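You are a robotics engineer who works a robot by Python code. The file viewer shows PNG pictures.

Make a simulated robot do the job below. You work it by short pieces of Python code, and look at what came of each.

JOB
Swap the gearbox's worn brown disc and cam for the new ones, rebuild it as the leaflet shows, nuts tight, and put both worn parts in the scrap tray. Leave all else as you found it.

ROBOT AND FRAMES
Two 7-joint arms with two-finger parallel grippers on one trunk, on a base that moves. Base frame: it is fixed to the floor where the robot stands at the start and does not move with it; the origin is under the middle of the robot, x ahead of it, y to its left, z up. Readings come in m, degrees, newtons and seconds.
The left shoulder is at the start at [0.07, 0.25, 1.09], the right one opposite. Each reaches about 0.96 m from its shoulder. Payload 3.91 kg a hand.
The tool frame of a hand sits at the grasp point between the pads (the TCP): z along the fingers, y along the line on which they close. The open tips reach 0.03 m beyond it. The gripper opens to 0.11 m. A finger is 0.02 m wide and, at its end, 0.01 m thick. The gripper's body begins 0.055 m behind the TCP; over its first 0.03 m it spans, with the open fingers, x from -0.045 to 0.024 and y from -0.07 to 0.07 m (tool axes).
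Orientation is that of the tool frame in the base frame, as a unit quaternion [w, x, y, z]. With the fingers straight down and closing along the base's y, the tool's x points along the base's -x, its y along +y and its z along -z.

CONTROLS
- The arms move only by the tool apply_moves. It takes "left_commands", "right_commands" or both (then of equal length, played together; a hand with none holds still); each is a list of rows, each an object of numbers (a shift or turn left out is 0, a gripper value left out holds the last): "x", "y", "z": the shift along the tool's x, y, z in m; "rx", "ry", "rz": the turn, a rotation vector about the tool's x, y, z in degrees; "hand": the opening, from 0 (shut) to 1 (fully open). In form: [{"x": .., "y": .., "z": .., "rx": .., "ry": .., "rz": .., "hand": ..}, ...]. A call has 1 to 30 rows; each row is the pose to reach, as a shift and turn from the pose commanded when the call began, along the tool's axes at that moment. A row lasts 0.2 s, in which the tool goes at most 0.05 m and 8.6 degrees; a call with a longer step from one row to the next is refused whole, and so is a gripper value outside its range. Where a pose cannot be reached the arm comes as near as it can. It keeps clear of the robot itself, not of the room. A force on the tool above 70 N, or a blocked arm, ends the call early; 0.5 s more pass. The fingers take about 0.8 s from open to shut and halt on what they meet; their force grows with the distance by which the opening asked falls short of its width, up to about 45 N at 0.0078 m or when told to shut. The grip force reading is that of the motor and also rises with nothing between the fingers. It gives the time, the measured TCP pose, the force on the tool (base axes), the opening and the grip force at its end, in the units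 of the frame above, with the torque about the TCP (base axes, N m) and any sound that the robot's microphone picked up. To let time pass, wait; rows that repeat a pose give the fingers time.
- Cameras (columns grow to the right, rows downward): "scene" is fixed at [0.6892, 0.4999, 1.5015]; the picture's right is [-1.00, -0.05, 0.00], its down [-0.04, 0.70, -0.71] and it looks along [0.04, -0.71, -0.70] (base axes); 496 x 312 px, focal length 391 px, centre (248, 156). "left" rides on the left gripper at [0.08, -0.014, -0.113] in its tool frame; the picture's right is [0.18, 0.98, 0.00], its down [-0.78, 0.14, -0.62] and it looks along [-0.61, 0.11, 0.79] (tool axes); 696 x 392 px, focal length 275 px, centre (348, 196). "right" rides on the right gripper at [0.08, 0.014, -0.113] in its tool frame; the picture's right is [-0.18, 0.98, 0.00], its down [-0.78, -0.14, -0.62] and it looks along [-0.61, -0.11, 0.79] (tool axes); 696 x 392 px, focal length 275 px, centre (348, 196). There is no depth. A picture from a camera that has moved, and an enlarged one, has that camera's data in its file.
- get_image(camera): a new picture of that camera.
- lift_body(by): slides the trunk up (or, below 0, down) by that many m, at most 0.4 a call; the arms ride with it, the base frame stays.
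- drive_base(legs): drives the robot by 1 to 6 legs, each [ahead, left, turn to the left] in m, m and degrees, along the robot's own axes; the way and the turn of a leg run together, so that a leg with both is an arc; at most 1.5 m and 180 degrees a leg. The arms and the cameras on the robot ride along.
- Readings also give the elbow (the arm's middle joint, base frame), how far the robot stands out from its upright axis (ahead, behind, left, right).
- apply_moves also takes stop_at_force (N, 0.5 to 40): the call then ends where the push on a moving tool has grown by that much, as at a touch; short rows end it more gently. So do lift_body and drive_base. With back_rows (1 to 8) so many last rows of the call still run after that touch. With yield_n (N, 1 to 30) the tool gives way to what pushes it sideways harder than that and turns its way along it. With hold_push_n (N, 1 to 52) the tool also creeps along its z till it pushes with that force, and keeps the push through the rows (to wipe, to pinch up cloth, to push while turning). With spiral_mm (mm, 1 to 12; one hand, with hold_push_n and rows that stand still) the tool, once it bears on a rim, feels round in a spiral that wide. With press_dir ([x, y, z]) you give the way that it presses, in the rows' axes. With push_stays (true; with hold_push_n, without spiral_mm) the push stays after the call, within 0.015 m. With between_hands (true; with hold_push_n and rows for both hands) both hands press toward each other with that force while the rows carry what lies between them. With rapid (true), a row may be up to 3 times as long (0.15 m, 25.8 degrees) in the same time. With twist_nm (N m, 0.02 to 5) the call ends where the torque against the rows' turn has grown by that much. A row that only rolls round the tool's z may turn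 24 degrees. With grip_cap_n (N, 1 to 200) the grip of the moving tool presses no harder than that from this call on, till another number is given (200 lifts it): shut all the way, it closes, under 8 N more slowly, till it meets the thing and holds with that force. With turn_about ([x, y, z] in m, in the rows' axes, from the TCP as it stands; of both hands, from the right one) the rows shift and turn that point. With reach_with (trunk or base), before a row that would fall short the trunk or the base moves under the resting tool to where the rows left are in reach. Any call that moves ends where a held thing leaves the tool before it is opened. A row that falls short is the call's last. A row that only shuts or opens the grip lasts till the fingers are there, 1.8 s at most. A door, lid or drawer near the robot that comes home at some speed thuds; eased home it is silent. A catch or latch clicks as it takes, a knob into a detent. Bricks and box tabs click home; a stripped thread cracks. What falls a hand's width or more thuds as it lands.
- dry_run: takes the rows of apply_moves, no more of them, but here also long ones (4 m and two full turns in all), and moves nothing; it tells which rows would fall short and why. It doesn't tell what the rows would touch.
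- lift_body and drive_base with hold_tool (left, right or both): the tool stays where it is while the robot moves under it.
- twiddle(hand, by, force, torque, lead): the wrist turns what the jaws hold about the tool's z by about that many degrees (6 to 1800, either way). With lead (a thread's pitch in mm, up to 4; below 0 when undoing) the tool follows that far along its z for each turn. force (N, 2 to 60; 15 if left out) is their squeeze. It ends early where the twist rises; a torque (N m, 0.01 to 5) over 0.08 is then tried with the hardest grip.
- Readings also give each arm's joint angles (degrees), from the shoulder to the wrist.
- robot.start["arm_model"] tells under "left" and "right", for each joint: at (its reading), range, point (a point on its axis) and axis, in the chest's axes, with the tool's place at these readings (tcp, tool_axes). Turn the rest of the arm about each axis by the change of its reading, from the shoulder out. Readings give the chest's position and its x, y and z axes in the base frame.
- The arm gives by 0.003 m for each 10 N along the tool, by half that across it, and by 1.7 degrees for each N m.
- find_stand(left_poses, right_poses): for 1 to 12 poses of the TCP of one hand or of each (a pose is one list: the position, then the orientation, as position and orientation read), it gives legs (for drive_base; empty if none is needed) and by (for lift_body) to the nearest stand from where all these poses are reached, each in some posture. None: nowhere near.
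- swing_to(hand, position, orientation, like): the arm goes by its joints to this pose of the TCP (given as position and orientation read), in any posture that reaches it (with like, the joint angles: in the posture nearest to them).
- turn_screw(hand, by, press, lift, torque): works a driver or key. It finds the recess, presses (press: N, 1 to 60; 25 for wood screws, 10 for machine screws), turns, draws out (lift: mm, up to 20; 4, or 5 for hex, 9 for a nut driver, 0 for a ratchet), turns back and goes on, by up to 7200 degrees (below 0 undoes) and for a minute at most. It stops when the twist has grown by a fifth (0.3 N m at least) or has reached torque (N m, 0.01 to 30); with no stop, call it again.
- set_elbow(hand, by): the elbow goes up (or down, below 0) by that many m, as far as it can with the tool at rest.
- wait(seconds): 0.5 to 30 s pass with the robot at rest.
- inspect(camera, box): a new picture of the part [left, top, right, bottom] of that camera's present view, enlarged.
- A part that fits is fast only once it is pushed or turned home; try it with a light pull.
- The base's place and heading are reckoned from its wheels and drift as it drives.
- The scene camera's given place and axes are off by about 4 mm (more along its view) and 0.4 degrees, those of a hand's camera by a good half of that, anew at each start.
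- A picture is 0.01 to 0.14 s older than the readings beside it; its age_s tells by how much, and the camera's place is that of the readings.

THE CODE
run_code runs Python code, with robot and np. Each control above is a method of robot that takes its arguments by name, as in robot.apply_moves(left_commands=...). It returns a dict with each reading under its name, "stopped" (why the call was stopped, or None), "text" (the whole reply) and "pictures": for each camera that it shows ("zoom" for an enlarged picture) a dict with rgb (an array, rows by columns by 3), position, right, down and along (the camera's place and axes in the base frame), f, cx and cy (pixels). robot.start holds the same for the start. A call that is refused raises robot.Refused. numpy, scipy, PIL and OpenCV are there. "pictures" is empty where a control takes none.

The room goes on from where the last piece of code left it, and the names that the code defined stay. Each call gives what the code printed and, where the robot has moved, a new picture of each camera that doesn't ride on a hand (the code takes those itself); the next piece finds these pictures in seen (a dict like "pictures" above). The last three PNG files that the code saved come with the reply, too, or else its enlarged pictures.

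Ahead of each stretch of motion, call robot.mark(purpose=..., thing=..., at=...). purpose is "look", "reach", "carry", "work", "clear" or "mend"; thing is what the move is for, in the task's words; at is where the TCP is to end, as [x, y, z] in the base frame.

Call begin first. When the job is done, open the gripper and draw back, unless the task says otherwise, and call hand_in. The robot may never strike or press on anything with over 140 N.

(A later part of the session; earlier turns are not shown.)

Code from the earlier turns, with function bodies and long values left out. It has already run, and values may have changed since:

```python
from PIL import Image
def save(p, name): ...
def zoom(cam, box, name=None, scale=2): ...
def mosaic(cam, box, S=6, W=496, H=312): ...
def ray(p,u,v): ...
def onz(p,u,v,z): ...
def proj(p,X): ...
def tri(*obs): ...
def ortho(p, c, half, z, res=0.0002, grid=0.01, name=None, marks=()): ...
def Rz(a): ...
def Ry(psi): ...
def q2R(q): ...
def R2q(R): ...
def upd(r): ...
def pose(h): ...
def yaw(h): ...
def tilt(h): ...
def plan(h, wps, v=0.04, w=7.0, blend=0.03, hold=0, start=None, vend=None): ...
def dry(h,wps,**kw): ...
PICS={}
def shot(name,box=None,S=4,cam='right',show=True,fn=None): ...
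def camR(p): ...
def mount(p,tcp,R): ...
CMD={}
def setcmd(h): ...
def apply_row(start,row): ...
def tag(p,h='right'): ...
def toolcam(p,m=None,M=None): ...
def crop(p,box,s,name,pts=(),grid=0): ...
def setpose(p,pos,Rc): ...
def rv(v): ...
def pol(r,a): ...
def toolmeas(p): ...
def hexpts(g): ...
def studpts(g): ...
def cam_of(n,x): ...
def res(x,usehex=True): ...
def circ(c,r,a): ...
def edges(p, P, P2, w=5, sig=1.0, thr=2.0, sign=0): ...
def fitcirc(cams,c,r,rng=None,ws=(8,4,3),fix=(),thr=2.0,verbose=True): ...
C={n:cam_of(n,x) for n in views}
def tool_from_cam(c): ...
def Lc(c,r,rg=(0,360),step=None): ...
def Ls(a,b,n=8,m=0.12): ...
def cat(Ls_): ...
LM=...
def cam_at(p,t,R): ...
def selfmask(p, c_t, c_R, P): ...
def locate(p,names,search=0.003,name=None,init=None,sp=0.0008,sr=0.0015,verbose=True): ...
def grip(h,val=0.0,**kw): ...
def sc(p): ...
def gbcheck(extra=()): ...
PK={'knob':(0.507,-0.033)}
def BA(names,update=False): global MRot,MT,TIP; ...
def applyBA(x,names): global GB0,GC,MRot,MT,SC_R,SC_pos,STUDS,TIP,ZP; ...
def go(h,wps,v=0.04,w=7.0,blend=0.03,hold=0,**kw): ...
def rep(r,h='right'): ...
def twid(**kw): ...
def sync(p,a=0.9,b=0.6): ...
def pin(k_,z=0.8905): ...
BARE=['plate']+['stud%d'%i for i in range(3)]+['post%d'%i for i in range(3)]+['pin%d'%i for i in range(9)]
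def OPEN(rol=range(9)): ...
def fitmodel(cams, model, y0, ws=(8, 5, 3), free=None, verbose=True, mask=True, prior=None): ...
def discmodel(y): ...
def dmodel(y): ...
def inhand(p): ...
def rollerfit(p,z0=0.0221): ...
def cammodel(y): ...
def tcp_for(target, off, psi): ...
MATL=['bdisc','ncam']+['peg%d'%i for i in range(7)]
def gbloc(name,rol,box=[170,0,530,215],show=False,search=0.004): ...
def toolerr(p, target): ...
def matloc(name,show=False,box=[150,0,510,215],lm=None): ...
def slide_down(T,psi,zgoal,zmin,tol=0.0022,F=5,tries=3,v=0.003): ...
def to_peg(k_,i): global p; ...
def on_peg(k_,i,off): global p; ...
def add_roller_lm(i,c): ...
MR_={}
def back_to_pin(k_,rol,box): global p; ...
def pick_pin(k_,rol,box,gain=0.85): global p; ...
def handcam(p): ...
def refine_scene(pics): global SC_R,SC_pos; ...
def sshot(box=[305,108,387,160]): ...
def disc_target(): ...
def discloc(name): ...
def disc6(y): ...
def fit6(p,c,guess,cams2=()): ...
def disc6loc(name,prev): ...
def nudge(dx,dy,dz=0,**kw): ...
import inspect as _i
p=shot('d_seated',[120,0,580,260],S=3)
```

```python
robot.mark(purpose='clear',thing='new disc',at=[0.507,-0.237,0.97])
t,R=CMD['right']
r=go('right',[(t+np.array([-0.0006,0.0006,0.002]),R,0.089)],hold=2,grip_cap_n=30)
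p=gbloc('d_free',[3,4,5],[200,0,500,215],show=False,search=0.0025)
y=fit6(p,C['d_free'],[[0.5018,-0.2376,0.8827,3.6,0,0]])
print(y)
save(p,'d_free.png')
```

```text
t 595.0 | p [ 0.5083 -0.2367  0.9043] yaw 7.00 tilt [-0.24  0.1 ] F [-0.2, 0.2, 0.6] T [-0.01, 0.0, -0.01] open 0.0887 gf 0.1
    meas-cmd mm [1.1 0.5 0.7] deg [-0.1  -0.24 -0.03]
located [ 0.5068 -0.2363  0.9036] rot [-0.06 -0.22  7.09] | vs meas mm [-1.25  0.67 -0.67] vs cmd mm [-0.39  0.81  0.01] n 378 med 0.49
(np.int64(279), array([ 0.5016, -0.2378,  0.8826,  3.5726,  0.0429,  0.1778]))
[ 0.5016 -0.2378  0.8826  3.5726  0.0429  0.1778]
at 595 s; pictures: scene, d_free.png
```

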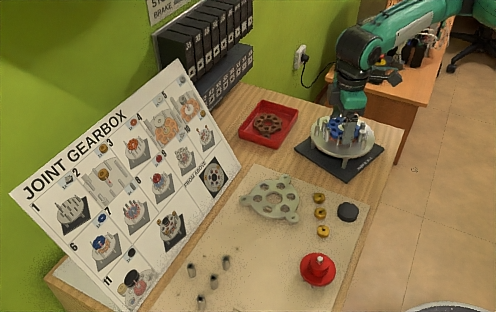

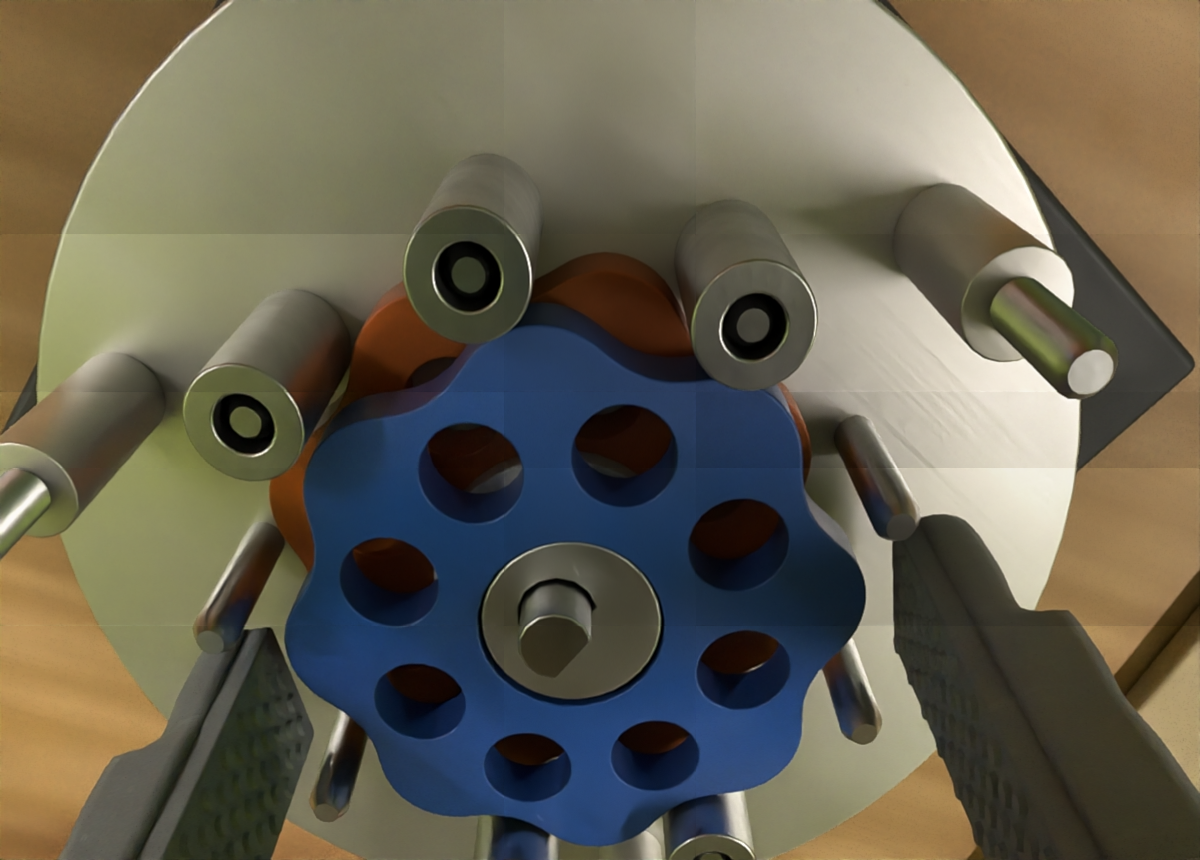

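```python
MATL=[m for m in MATL if m not in('bdisc','ncam')]
print([k for k in LM if k.startswith('peg') or k.startswith('mrol')])
t,R=CMD['right']
robot.mark(purpose='reach',thing='roller',at=[*MR_[1][:2],0.8637])
r=go('right',[((t[0],t[1],0.975),7.1,0.089),((0.72,0.06,0.96),7.5,0.024),((*MR_[1][:2],0.905),7.5,0.022),((*MR_[1][:2],0.882),7.5,0.022)],blend=0.03,v=0.04)
p=matloc('m1',show=True)
print(toolerr(p,(*MR_[1][:2],0.882)))
```

```text
['peg0', 'peg1', 'peg2', 'peg3', 'peg4', 'peg5', 'peg6', 'mrol1', 'mrol2', 'peg7', 'peg8', 'mrol3', 'mrol7']
t 599.2 | p [0.7577 0.1089 0.8794] yaw 7.68 tilt [-0.14  0.34] F [0.5, -0.3, -0.9] T [-0.01, 0.0, 0.04] open 0.023 gf 0.1
    meas-cmd mm [-0.4 -0.3 -2.6] deg [-0.34 -0.14  0.18]
located [0.7594 0.1088 0.8808] rot [-0.32 -0.11  7.66] | vs meas mm [0.77 0.78 0.92] vs cmd mm [ 1.38 -0.34 -1.23] n 167 med 0.30
[-1.3221 -0.5116 -1.2332]
at 599 s; pictures: scene, m1.png
```

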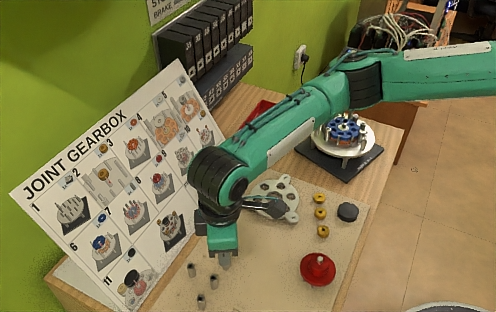

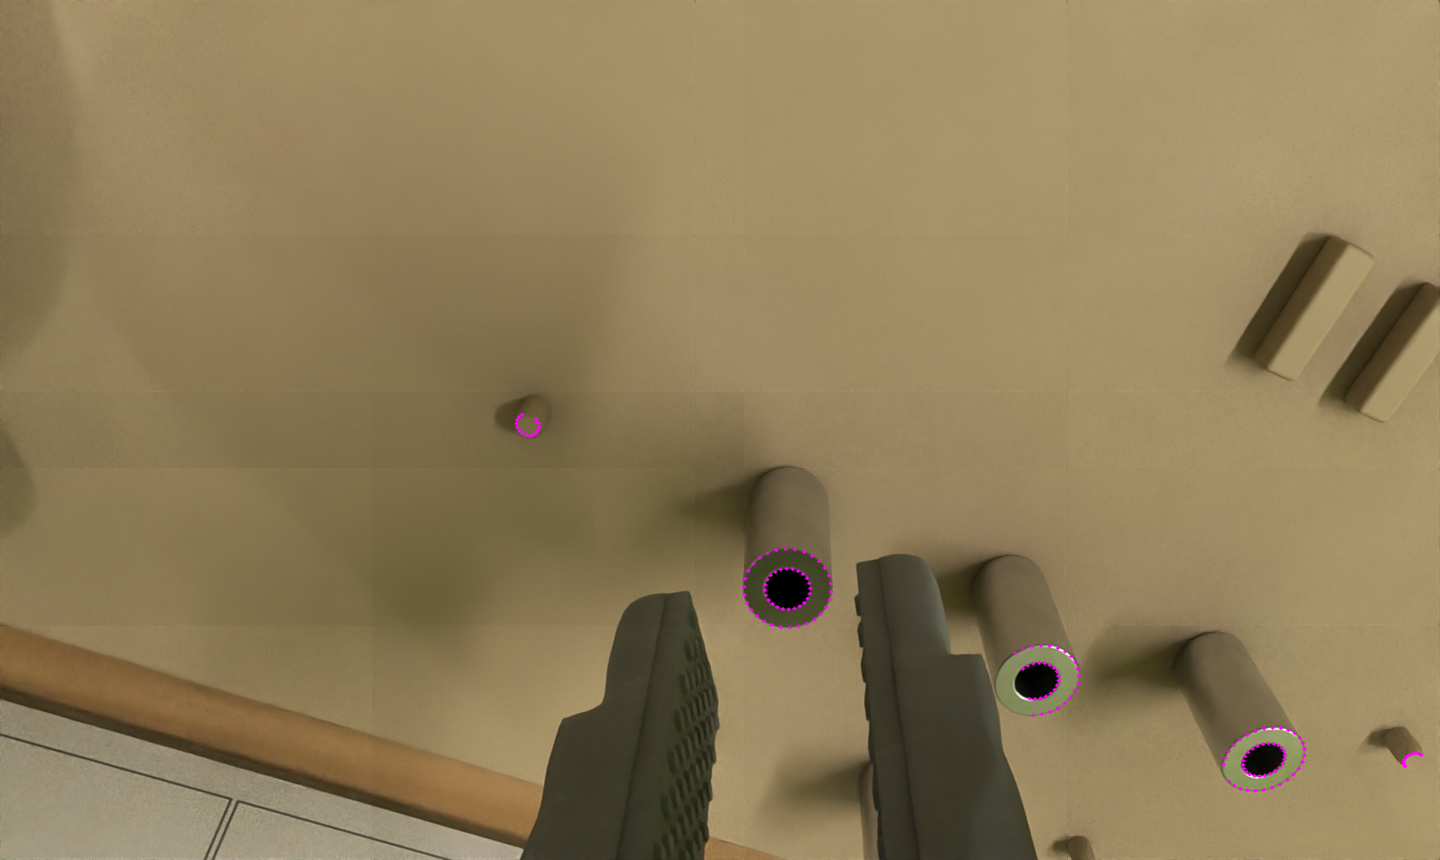

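```python
sync(p,0.7,0.5)
r=go('right',[((*MR_[1][:2],0.8637),7.5)],v=0.02)
p=matloc('m1b',show=False)
print(toolerr(p,(*MR_[1][:2],0.8637)))
save(p,'m1b.png')
```

```text
t 600.0 | p [0.7584 0.1083 0.864 ] yaw 7.68 tilt [-0.02  0.34] F [-0.6, -0.3, 0.1] T [-0.01, -0.03, -0.05] open 0.023 gf 0.0
    meas-cmd mm [ 0.3 -0.9  0.3] deg [-0.34 -0.02  0.18]
located [0.7588 0.1086 0.865 ] rot [-0.29  0.01  7.67] | vs meas mm [ 0.21 -0.3   0.46] vs cmd mm [ 0.7  -0.6   1.27] n 111 med 0.45
[-0.609  -0.6889  1.2671]
at 600 s; pictures: scene, m1b.png
```

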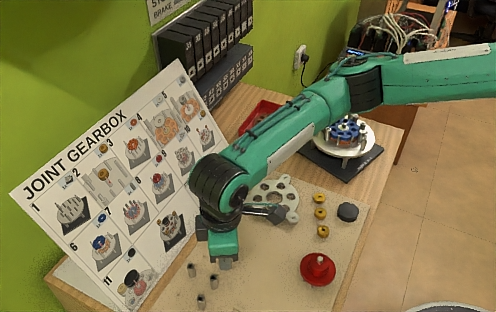

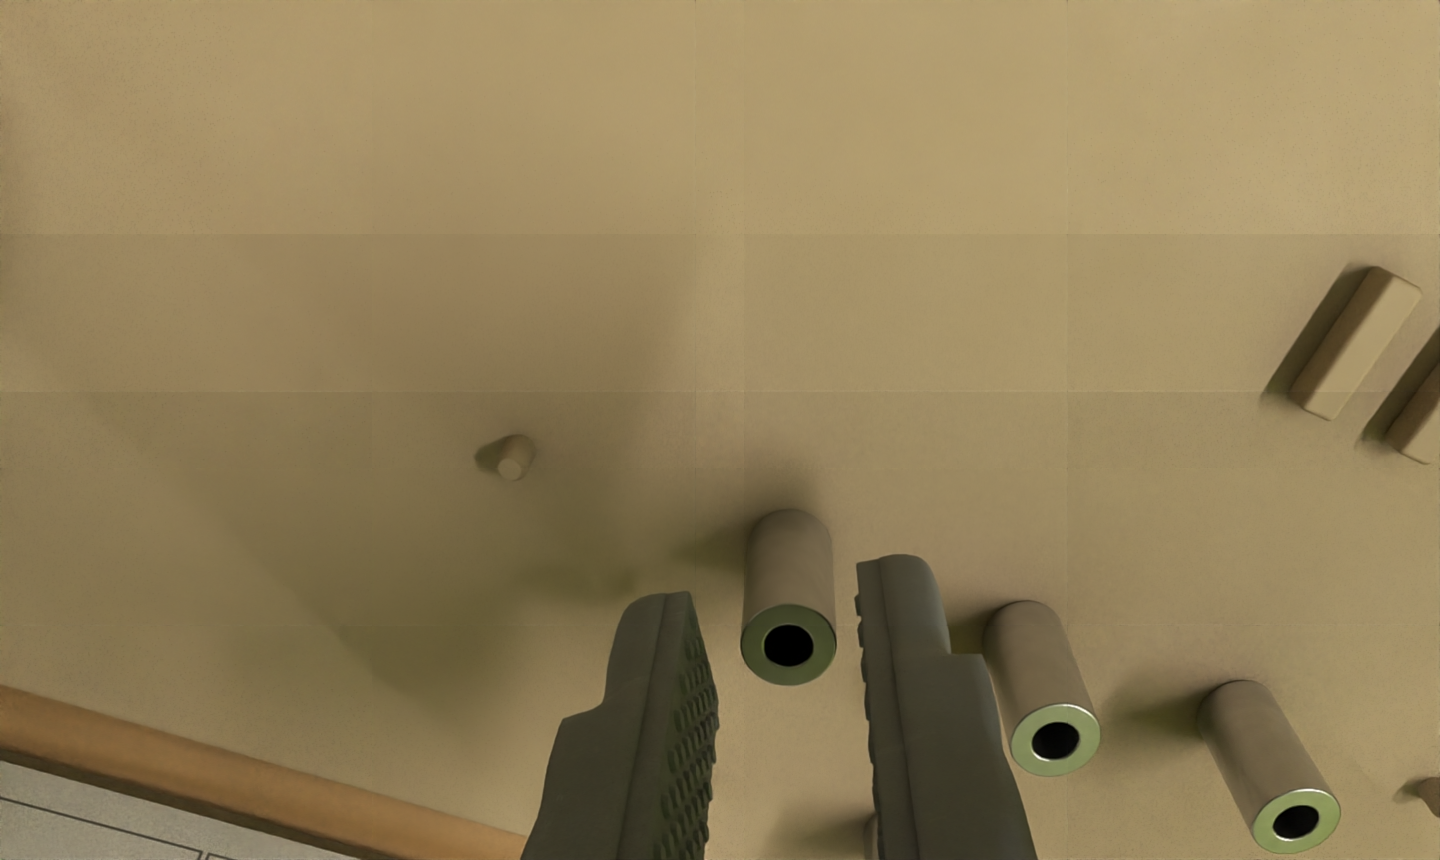

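```python
t,R=CMD['right']
r=go('right',[(t+np.array([-0.0003,0.0004,-0.0012]),R,0.017)])
r=grip('right',0.0,grip_cap_n=30)
p=matloc('m1c',show=False,lm=[m for m in MATL if m!='mrol1'])
z0=p['loc'][0][2]-0.8414
yr=rollerfit(p,z0); print(z0,yr)
save(p,'m1c.png')
```

```text
t 600.8 | p [0.7577 0.107  0.8622] yaw 7.80 tilt [ 0.01 -0.11] F [0.2, -0.1, -0.8] T [0.01, -0.02, 0.02] open 0.0169 gf 0.1
    meas-cmd mm [-0.1 -2.6 -0.3] deg [0.11 0.01 0.3 ]
t 601.7 | p [0.7581 0.1092 0.8631] yaw 7.80 tilt [ 0.12 -0.11] F [-0.5, 0.5, 0.1] T [0.03, 0.03, -0.01] open 0.0128 gf 29.4
located [0.7578 0.1091 0.8631] rot [0.08 0.15 7.74] | vs meas mm [-0.14  0.19  0.27] vs cmd mm [ 0.01 -0.48  0.64] n 71 med 0.69
fit [-0.0006  0.0001  0.0217] n 60 med px 0.30
0.021737368368526133 [-0.0006  0.0001  0.0217]
at 602 s; pictures: scene, m1c.png
```

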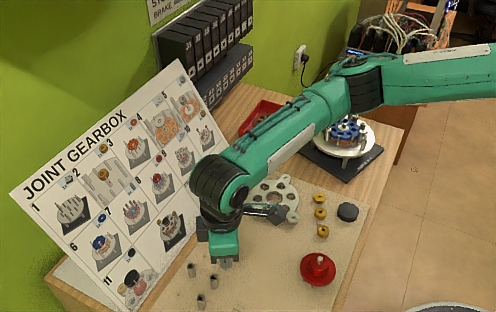

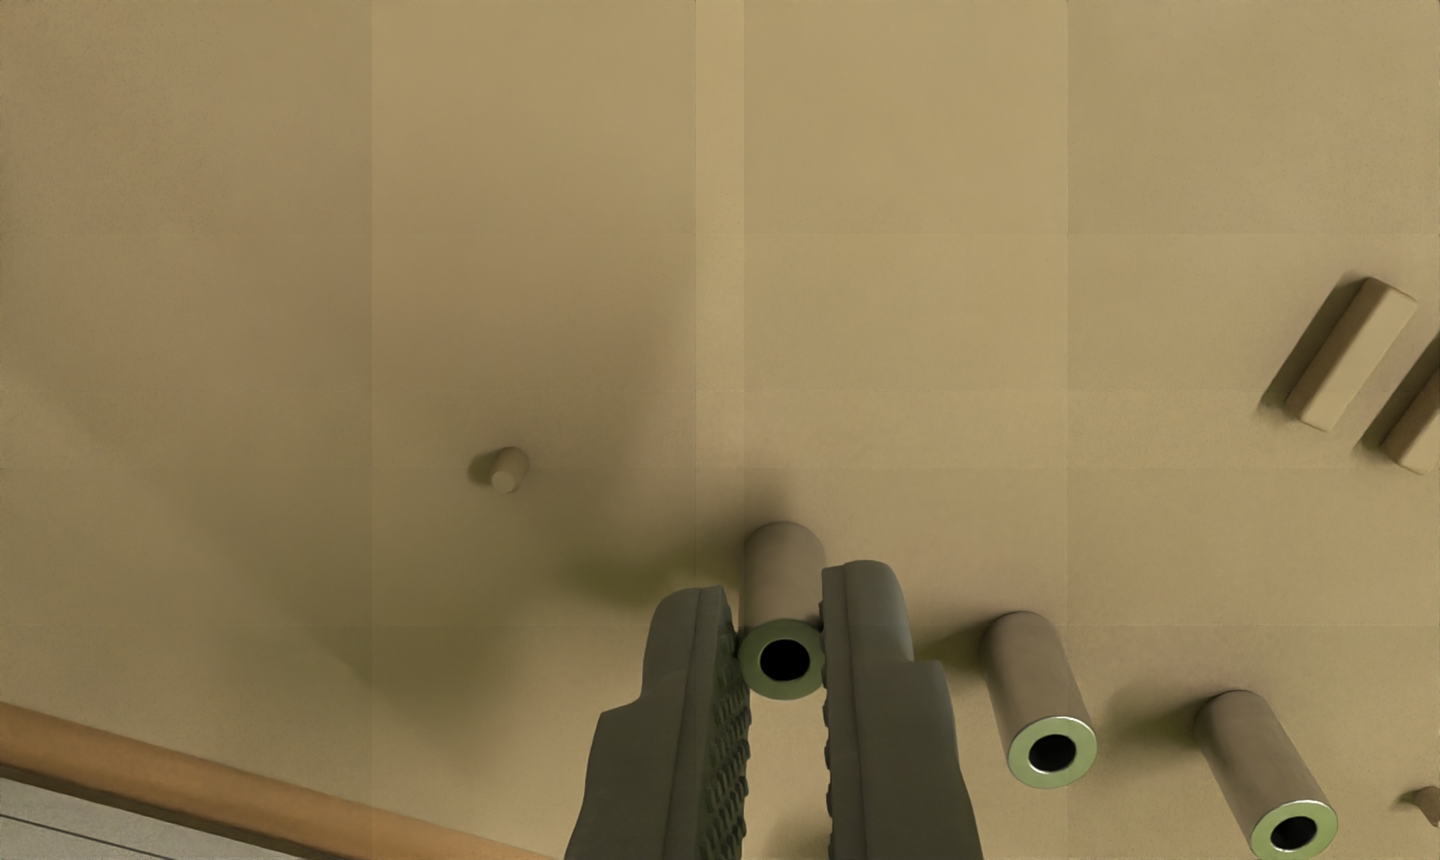

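```python
def rolbot(p,z0,top):
    ic=inhand(p); ic.pop('tcp',None)
    y=fitmodel([ic],lambda y:Lc(y[:3],0.00675,rg=(-65,65),step=5),[top[0],top[1],z0+0.0324],free=[0,1],ws=(8,4,3),mask=False)
    return y
print(rolbot(p,z0,yr))
Z0=z0; HAVE=[0,3,4,5,8]
MATL=[m if m!='mrol1' else 'peg1' for m in MATL]
K=7
T=tcp_for(pin(K),yr[:2],7.5)
robot.mark(purpose='carry',thing='roller',at=[*T,0.9135])
t,R=CMD['right']
r=go('right',[((t[0],t[1],0.90),7.5),((0.72,0.06,0.97),7.5),((*T,0.995),7.5),((*T,0.949),7.5)],blend=0.025,v=0.04)
p=gbloc('i7',HAVE,show=True)
yr=rollerfit(p,Z0); yb=rolbot(p,Z0,yr)
t,R=p['loc']; b=t+R@yb; print('bottom err mm',((b-pin(K))*1e3).round(2),'top',((t+R@yr-pin(K))*1e3).round(2))
```

```text
fit [-0.0005 -0.0006  0.0541] n 26 med px 0.28
[-0.0005 -0.0006  0.0541]
t 606.1 | p [ 0.5255 -0.277   0.95  ] yaw 7.57 tilt [ 0.02 -0.23] F [1.1, -0.3, 0.5] T [0.02, -0.01, -0.01] open 0.0128 gf 29.7
    meas-cmd mm [-1.2 -0.7  1. ] deg [0.23 0.01 0.07]
located [ 0.5246 -0.2763  0.9492] rot [0.19 0.02 7.72] | vs meas mm [-0.79 -0.25 -0.76] vs cmd mm [-2.14  0.01  0.21] n 462 med 0.48
fit [-0.0007  0.0001  0.0217] n 61 med px 0.26
fit [-0.0008 -0.0004  0.0541] n 25 med px 0.23
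bottom err mm [-1.94 -0.23  4.58] top [-2.12  0.08 36.98]
at 606 s; pictures: scene, i7.png
```

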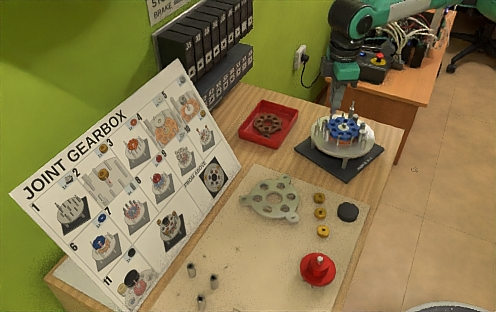

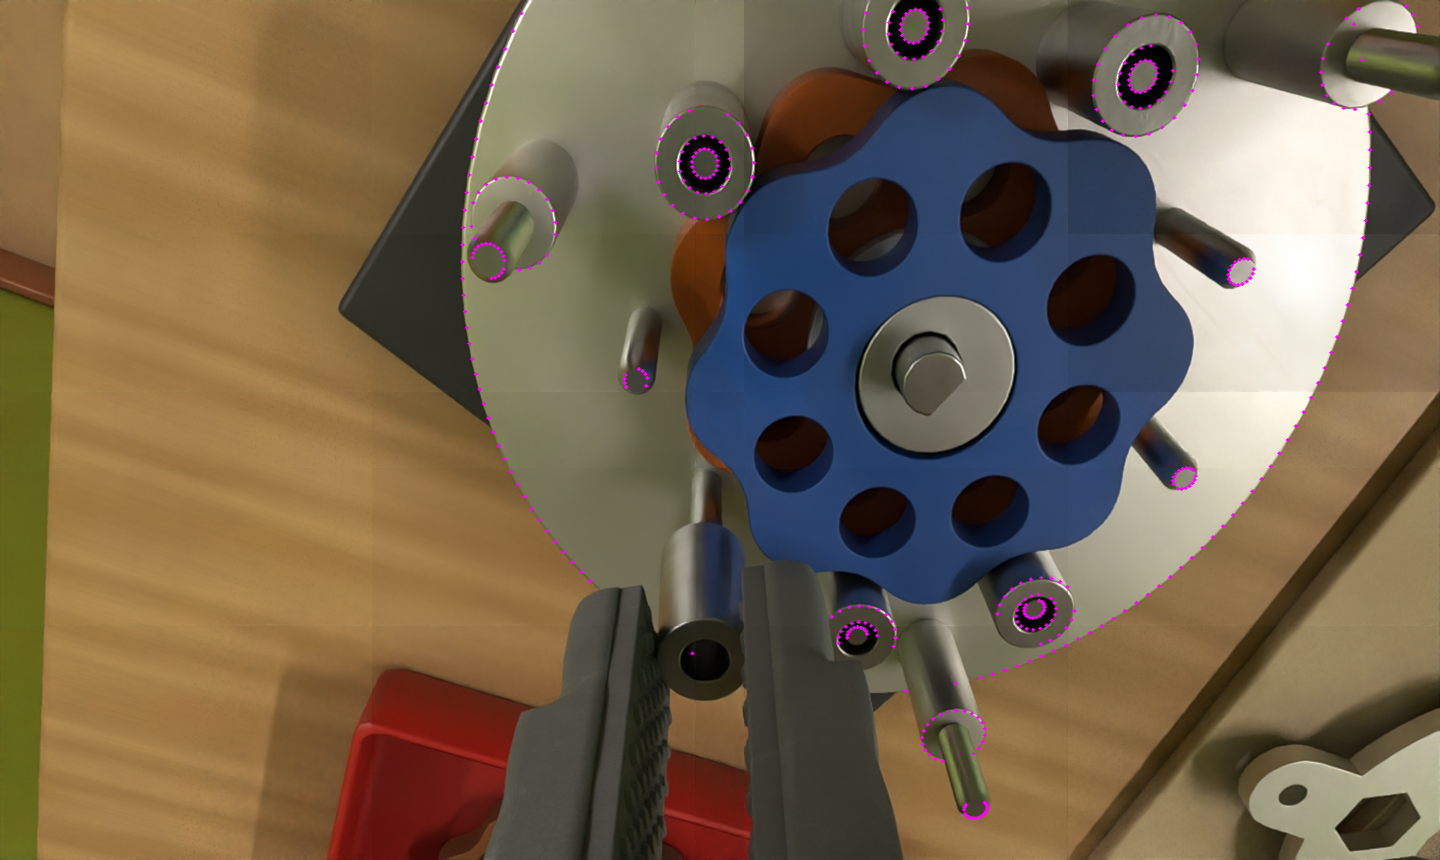

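```python
def rolerr(name,show=False):
    p=gbloc(name,HAVE,show=show,search=0.003); t,R=p['loc']
    e=(t+R@yb-pin(K))*1e3; print('bottom err mm',e.round(2)); return p,e
nudge(1.6,0.1,-2.5)
p,e=rolerr('i7b'); save(p,'i7b.png')
```

```text
t 606.6 | p [ 0.5263 -0.2761  0.9471] yaw 7.80 tilt [ 0.24 -0.1 ] F [0.6, 0.2, -0.9] T [0.02, 0.01, -0.02] open 0.0128 gf 29.7
    meas-cmd mm [-2.   0.1  0.6] deg [0.1  0.24 0.3 ]
located [ 0.525  -0.2751  0.9475] rot [0.19 0.09 7.75] | vs meas mm [-1.41  1.01 -0.3 ] vs cmd mm [-3.37  1.12  1.  ] n 463 med 0.51
bottom err mm [-1.62  0.99  2.86]
at 607 s; pictures: scene, i7b.png
```

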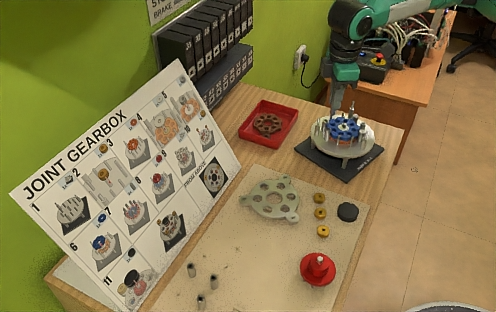

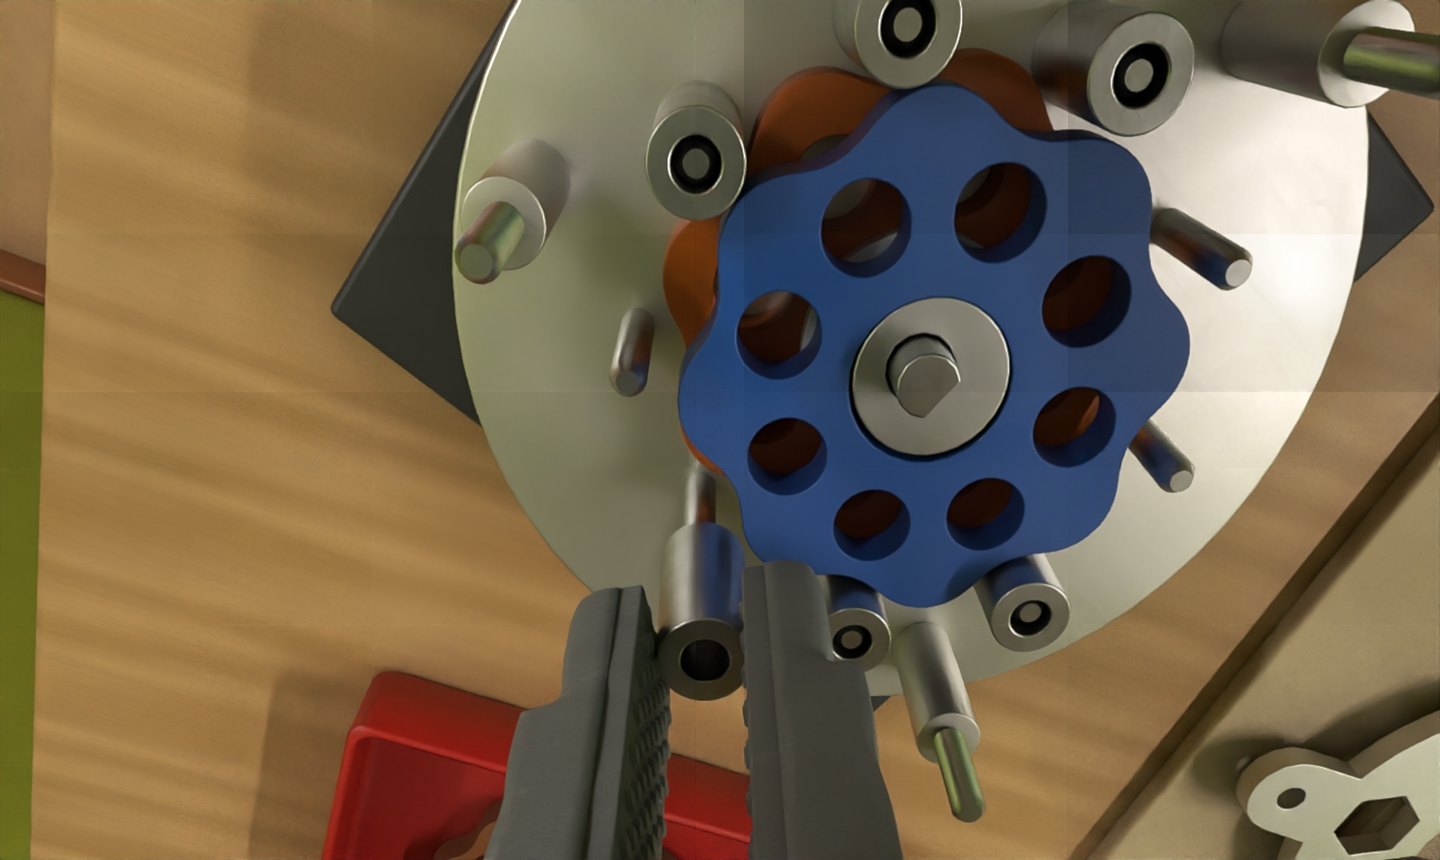

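```python
nudge(1.5,-0.7,-1.8)
p,e=rolerr('i7c'); save(p,'i7c.png')
```

```text
t 607.1 | p [ 0.5278 -0.2765  0.9448] yaw 7.45 tilt [0.23 0.01] F [0.7, -0.7, 0.1] T [-0.06, -0.03, -0.02] open 0.0128 gf 29.3
    meas-cmd mm [-2.   0.4  0.1] deg [-0.01  0.23 -0.05]
located [ 0.527  -0.2757  0.9453] rot [0.17 0.12 7.69] | vs meas mm [-0.72  0.77  0.51] vs cmd mm [-2.81  1.18  0.59] n 444 med 0.51
bottom err mm [0.4  0.32 0.65]
at 607 s; pictures: scene, i7c.png
```

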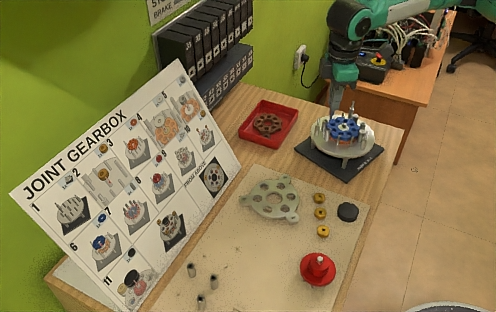

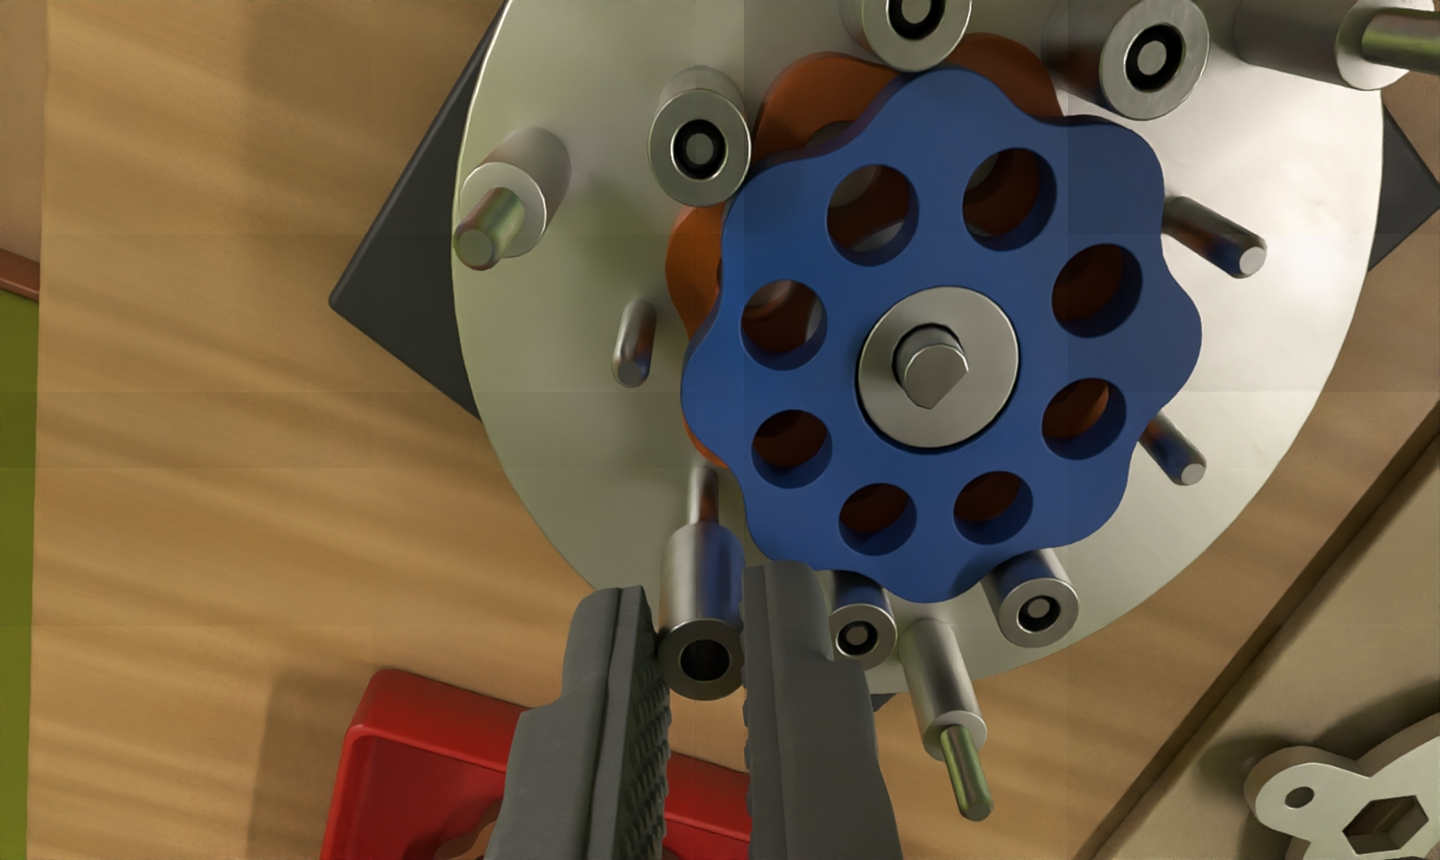

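```python
t,R=CMD['right']; dz=p['loc'][0][2]-t[2]
r=go('right',[((t[0]-0.0008,t[1]-0.0005,0.8907+Z0+0.0008-dz),R)],v=0.005,stop_at_force=4)
p,e=rolerr('i7d'); save(p,'i7d.png'); print(rollerfit(p,Z0))
```

```text
t 609.2 | p [ 0.5272 -0.276   0.9148] yaw 7.68 tilt [ 0.12 -0.11] F [0.0, 0.5, -0.7] T [0.04, 0.03, -0.04] open 0.0128 gf 30.1
    meas-cmd mm [-1.8  1.4  2.2] deg [0.11 0.12 0.18]
located [ 0.5269 -0.2765  0.9139] rot [0.23 0.08 7.77] | vs meas mm [-0.03  0.14 -0.2 ] vs cmd mm [-2.14  0.84  1.2 ] n 393 med 0.49
bottom err mm [  0.31  -0.46 -30.79]
fit [-0.0007  0.0001  0.0217] n 62 med px 0.27
[-0.0007  0.0001  0.0217]
at 609 s; pictures: scene, i7d.png
```

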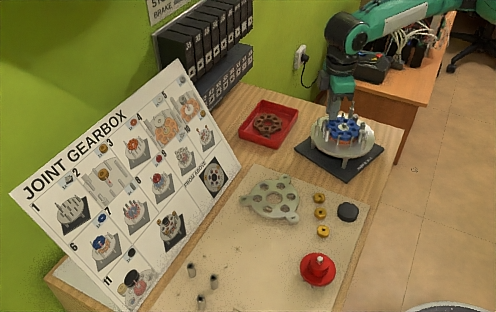

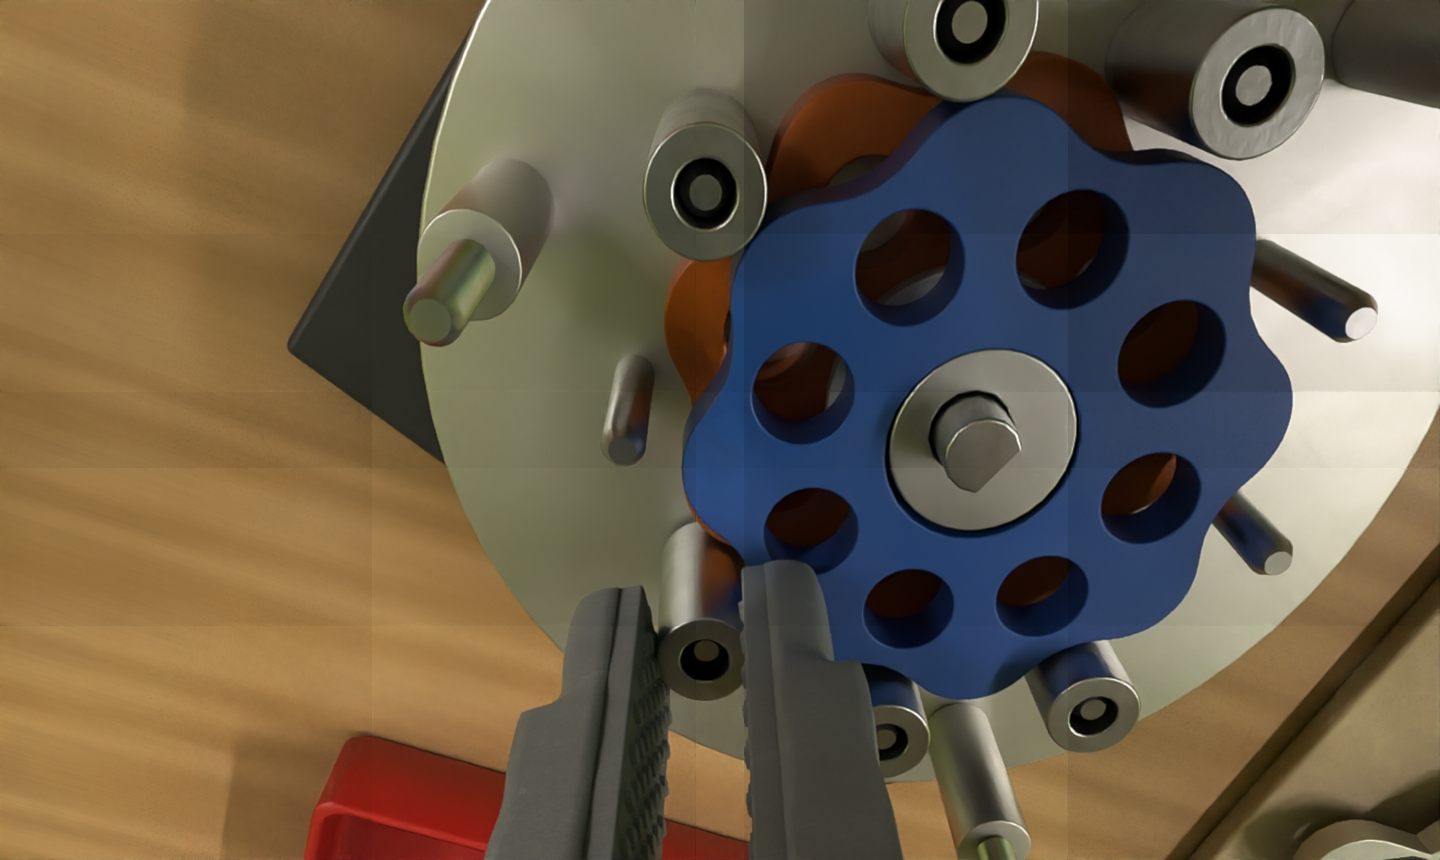

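```python
def next_roller(m,pre=(-0.0008,0.0003)):
    global p
    robot.mark(purpose='clear',thing='roller',at=[*CMD['right'][0][:2],0.96])
    grip('right',0.021)
    t,R=CMD['right']; M=np.array(MR_[m][:2])+pre
    robot.mark(purpose='reach',thing='roller',at=[*MR_[m][:2],0.8633])
    go('right',[((t[0],t[1],0.975),7.5,0.021),((M[0]-0.04,M[1]-0.05,0.95),7.5,0.022),((*M,0.905),7.5,0.022),((*M,0.880),7.5,0.022)],blend=0.03,v=0.04)
    p=matloc('m%d'%m,show=True); e=toolerr(p,(*MR_[m][:2],0.880)); print(e); return e
HAVE=HAVE+[7]
e=next_roller(2)
m=sshot(); save(m,'gb.png')
```

```text
t 609.7 | p [ 0.5267 -0.2756  0.9147] yaw 7.68 tilt [-0.33 -0.25] F [0.5, 0.0, -0.1] T [0.01, 0.01, -0.01] open 0.0207 gf 0.0
t 614.1 | p [0.7746 0.1504 0.8808] yaw 7.68 tilt [-0.34 -0.14] F [0.6, -0.2, 0.8] T [-0.01, 0.02, 0.0] open 0.0207 gf 0.0
    meas-cmd mm [-1.1  1.   0.8] deg [ 0.14 -0.34  0.18]
located [0.7752 0.1511 0.8805] rot [ 0.14 -0.29  7.68] | vs meas mm [ 0.83  0.01 -0.07] vs cmd mm [-0.42  1.67  0.54] n 132 med 0.47
[0.9455 2.1142 0.543 ]
at 614 s; pictures: scene, m2.png, gb.png
```

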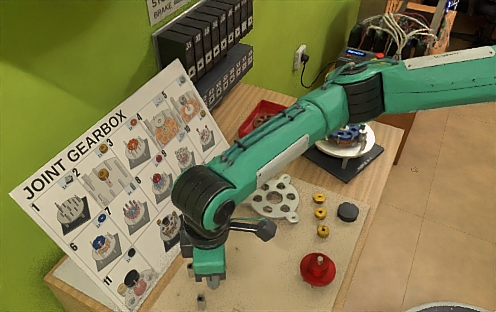

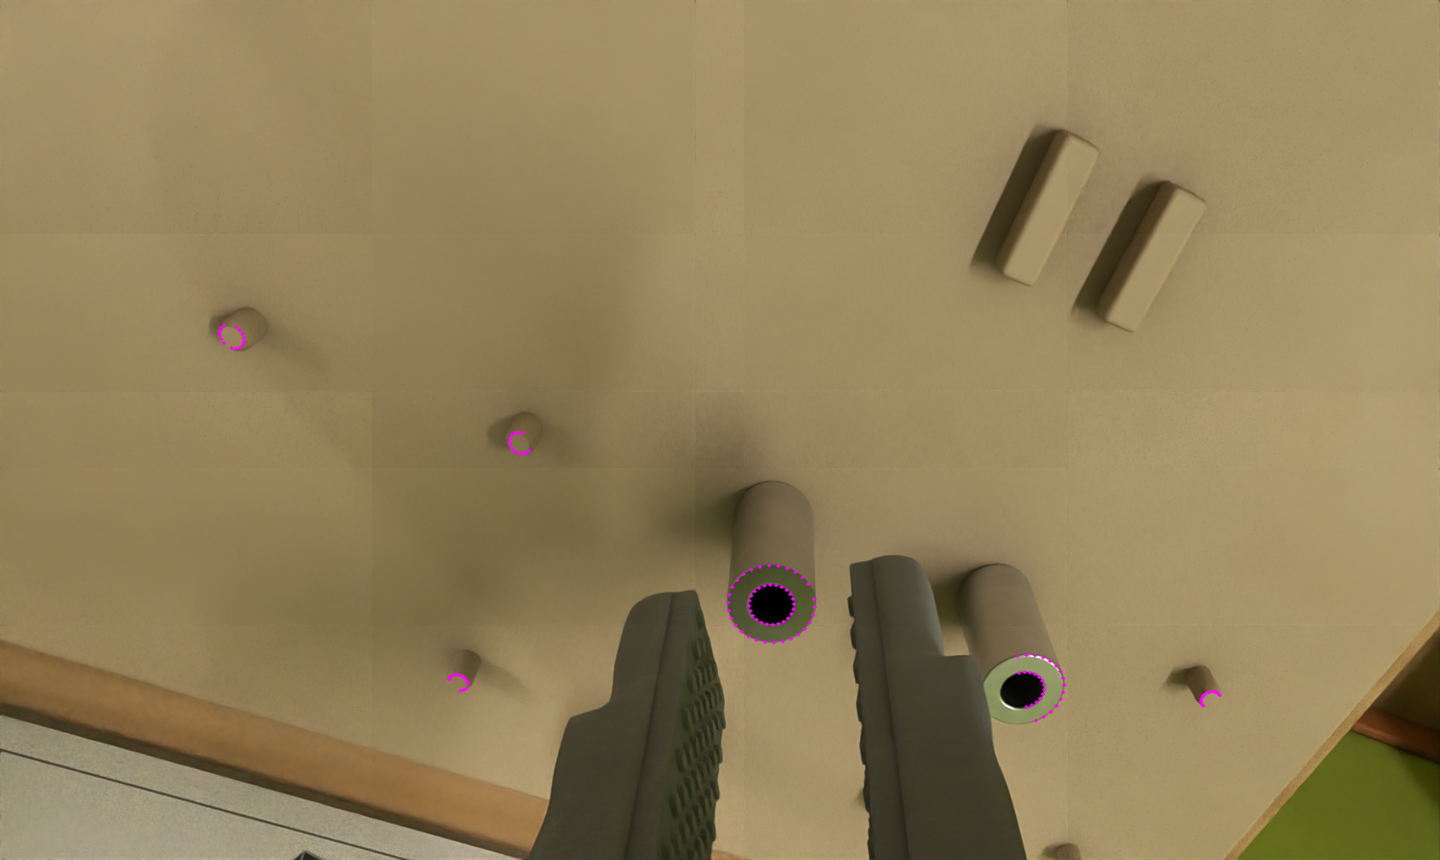

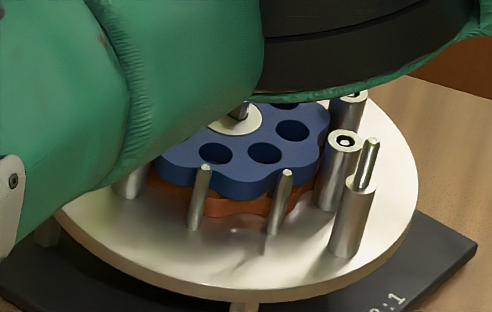

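```python
def take_roller(m):
    global p,Z0,yr,yb,MATL
    sync(p,0.7,0.5)
    go('right',[((*MR_[m][:2],0.8630),7.5)],v=0.02)
    p=matloc('m%db'%m); e=toolerr(p,(*MR_[m][:2],0.8633)); print(e)
    if abs(e[0])>2 or abs(e[1])>1.5 or abs(e[2])>1.2:
        save(p,'mb.png'); return False
    close_roller(m); return True
def close_roller(m):
    global p,Z0,yr,yb,MATL
    grip('right',0.0,grip_cap_n=30)
    p=matloc('m%dc'%m,lm=[x for x in MATL if x!='mrol%d'%m])
    Z0=0.5*(p['loc'][0][2]+PICS['m%db'%m]['loc'][0][2])-0.8414
    yr=rollerfit(p,Z0); yb=rolbot(p,Z0,yr); save(p,'mc.png')
    MATL=[x if x!='mrol%d'%m else 'peg%d'%m for x in MATL]
print(take_roller(2))
```

```text
t 615.0 | p [0.7739 0.149  0.8646] yaw 7.57 tilt [-0.11 -0.01] F [0.2, 0.4, -0.3] T [0.03, 0.01, 0.05] open 0.0207 gf 0.1
    meas-cmd mm [-2.6 -0.1  1.6] deg [ 0.01 -0.11  0.07]
located [0.7765 0.1483 0.8643] rot [ 0.1  -0.1   7.41] | vs meas mm [ 1.47 -0.61 -0.42] vs cmd mm [ 0.08 -0.83  1.31] n 129 med 0.50
[ 0.0271 -0.8348  1.0113]
t 615.7 | p [0.7742 0.1491 0.8644] yaw 7.57 tilt [0.11 0.12] F [-0.3, -0.3, -0.3] T [0.01, 0.03, -0.02] open 0.0129 gf 29.5
located [0.7759 0.1487 0.8639] rot [-0.04  0.1   7.43] | vs meas mm [ 0.41  0.04 -0.27] vs cmd mm [-0.59 -0.44  0.92] n 106 med 0.71
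fit [-0.0008 -0.      0.0227] n 61 med px 0.28
fit [-0.0007  0.0001  0.0551] n 26 med px 0.38
True
at 616 s; pictures: scene, mc.png
```

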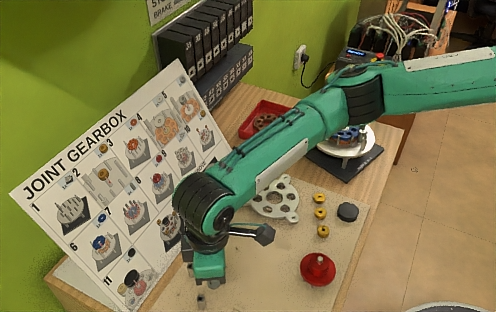

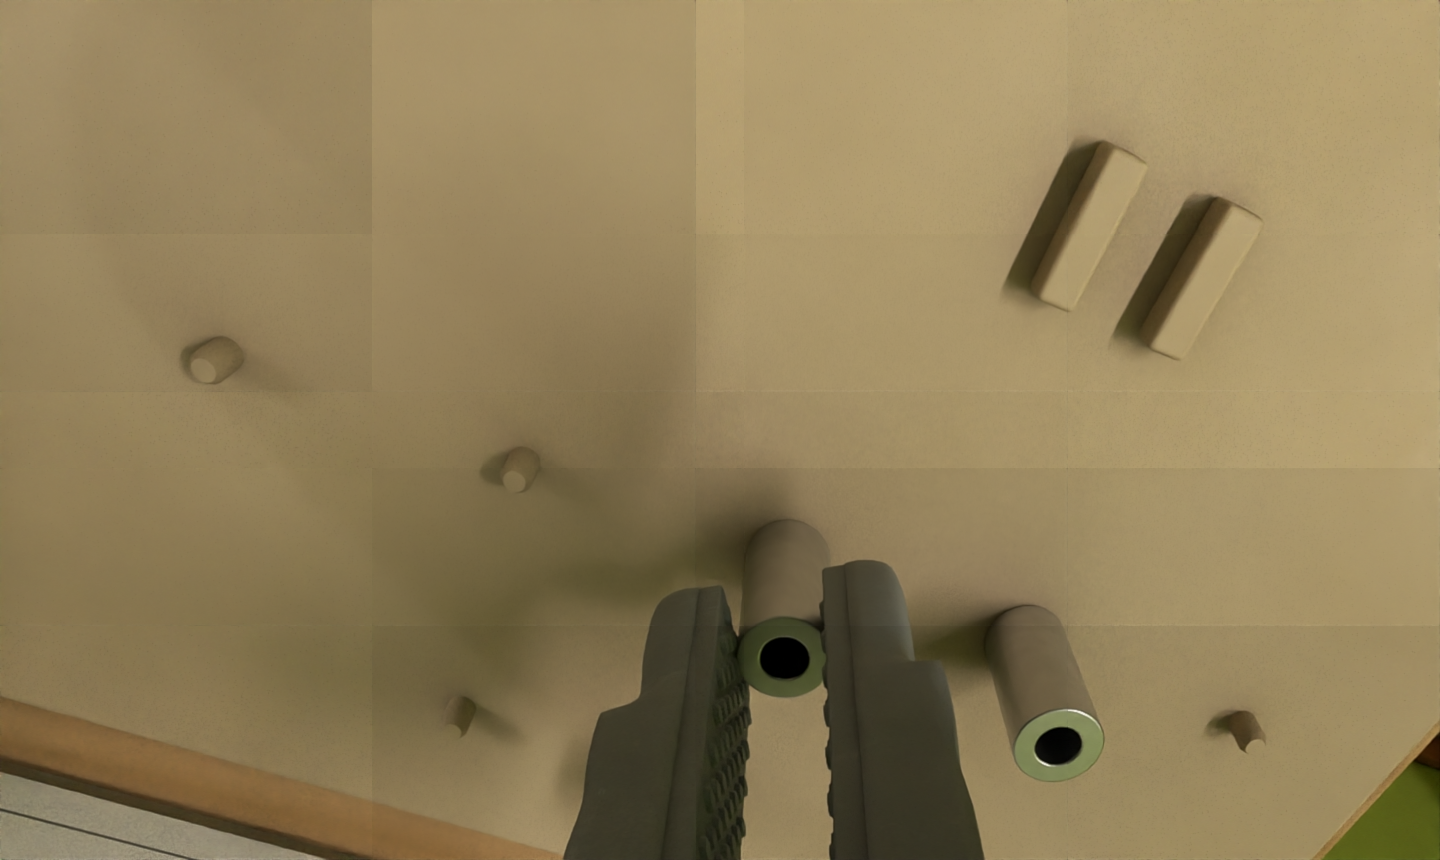

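```python
def carry_roller(k,pre=(0.002,-0.0003)):
    global K,p,yr,yb,e
    K=k; T=tcp_for(pin(K),yb[:2],7.5)
    robot.mark(purpose='carry',thing='roller',at=[*T,0.9135])
    t,R=CMD['right']; T=T+pre
    go('right',[((t[0],t[1],0.90),7.5),((t[0]-0.04,t[1]-0.05,0.97),7.5),((*T,0.995),7.5),((*T,0.8905+0.0324+Z0+0.003),7.5)],blend=0.025,v=0.04)
    p=gbloc('i%d'%k,HAVE,show=True)
    yr=rollerfit(p,Z0); yb=rolbot(p,Z0,yr)
    t,R=p['loc']; e=(t+R@yb-pin(K))*1e3; print('bottom err mm',e.round(2),'top',((t+R@yr-pin(K))*1e3).round(2))
carry_roller(6)
```

```text
t 620.3 | p [ 0.4988 -0.2839  0.9482] yaw 7.57 tilt [0.11 0.01] F [0.3, 0.2, -0.5] T [0.0, -0.01, -0.01] open 0.0129 gf 29.1
    meas-cmd mm [ 0.1  2.1 -0.4] deg [-0.01  0.11  0.07]
located [ 0.498  -0.2849  0.9482] rot [0.1  0.09 7.56] | vs meas mm [-1.06 -0.95 -0.1 ] vs cmd mm [-0.64  1.12 -0.39] n 447 med 0.50
fit [-0.0009 -0.      0.0227] n 60 med px 0.27
fit [-0.001   0.0003  0.0551] n 25 med px 0.25
bottom err mm [1.58 1.23 2.61] top [ 1.54  0.82 35.01]
at 620 s; pictures: scene, i6.png
```

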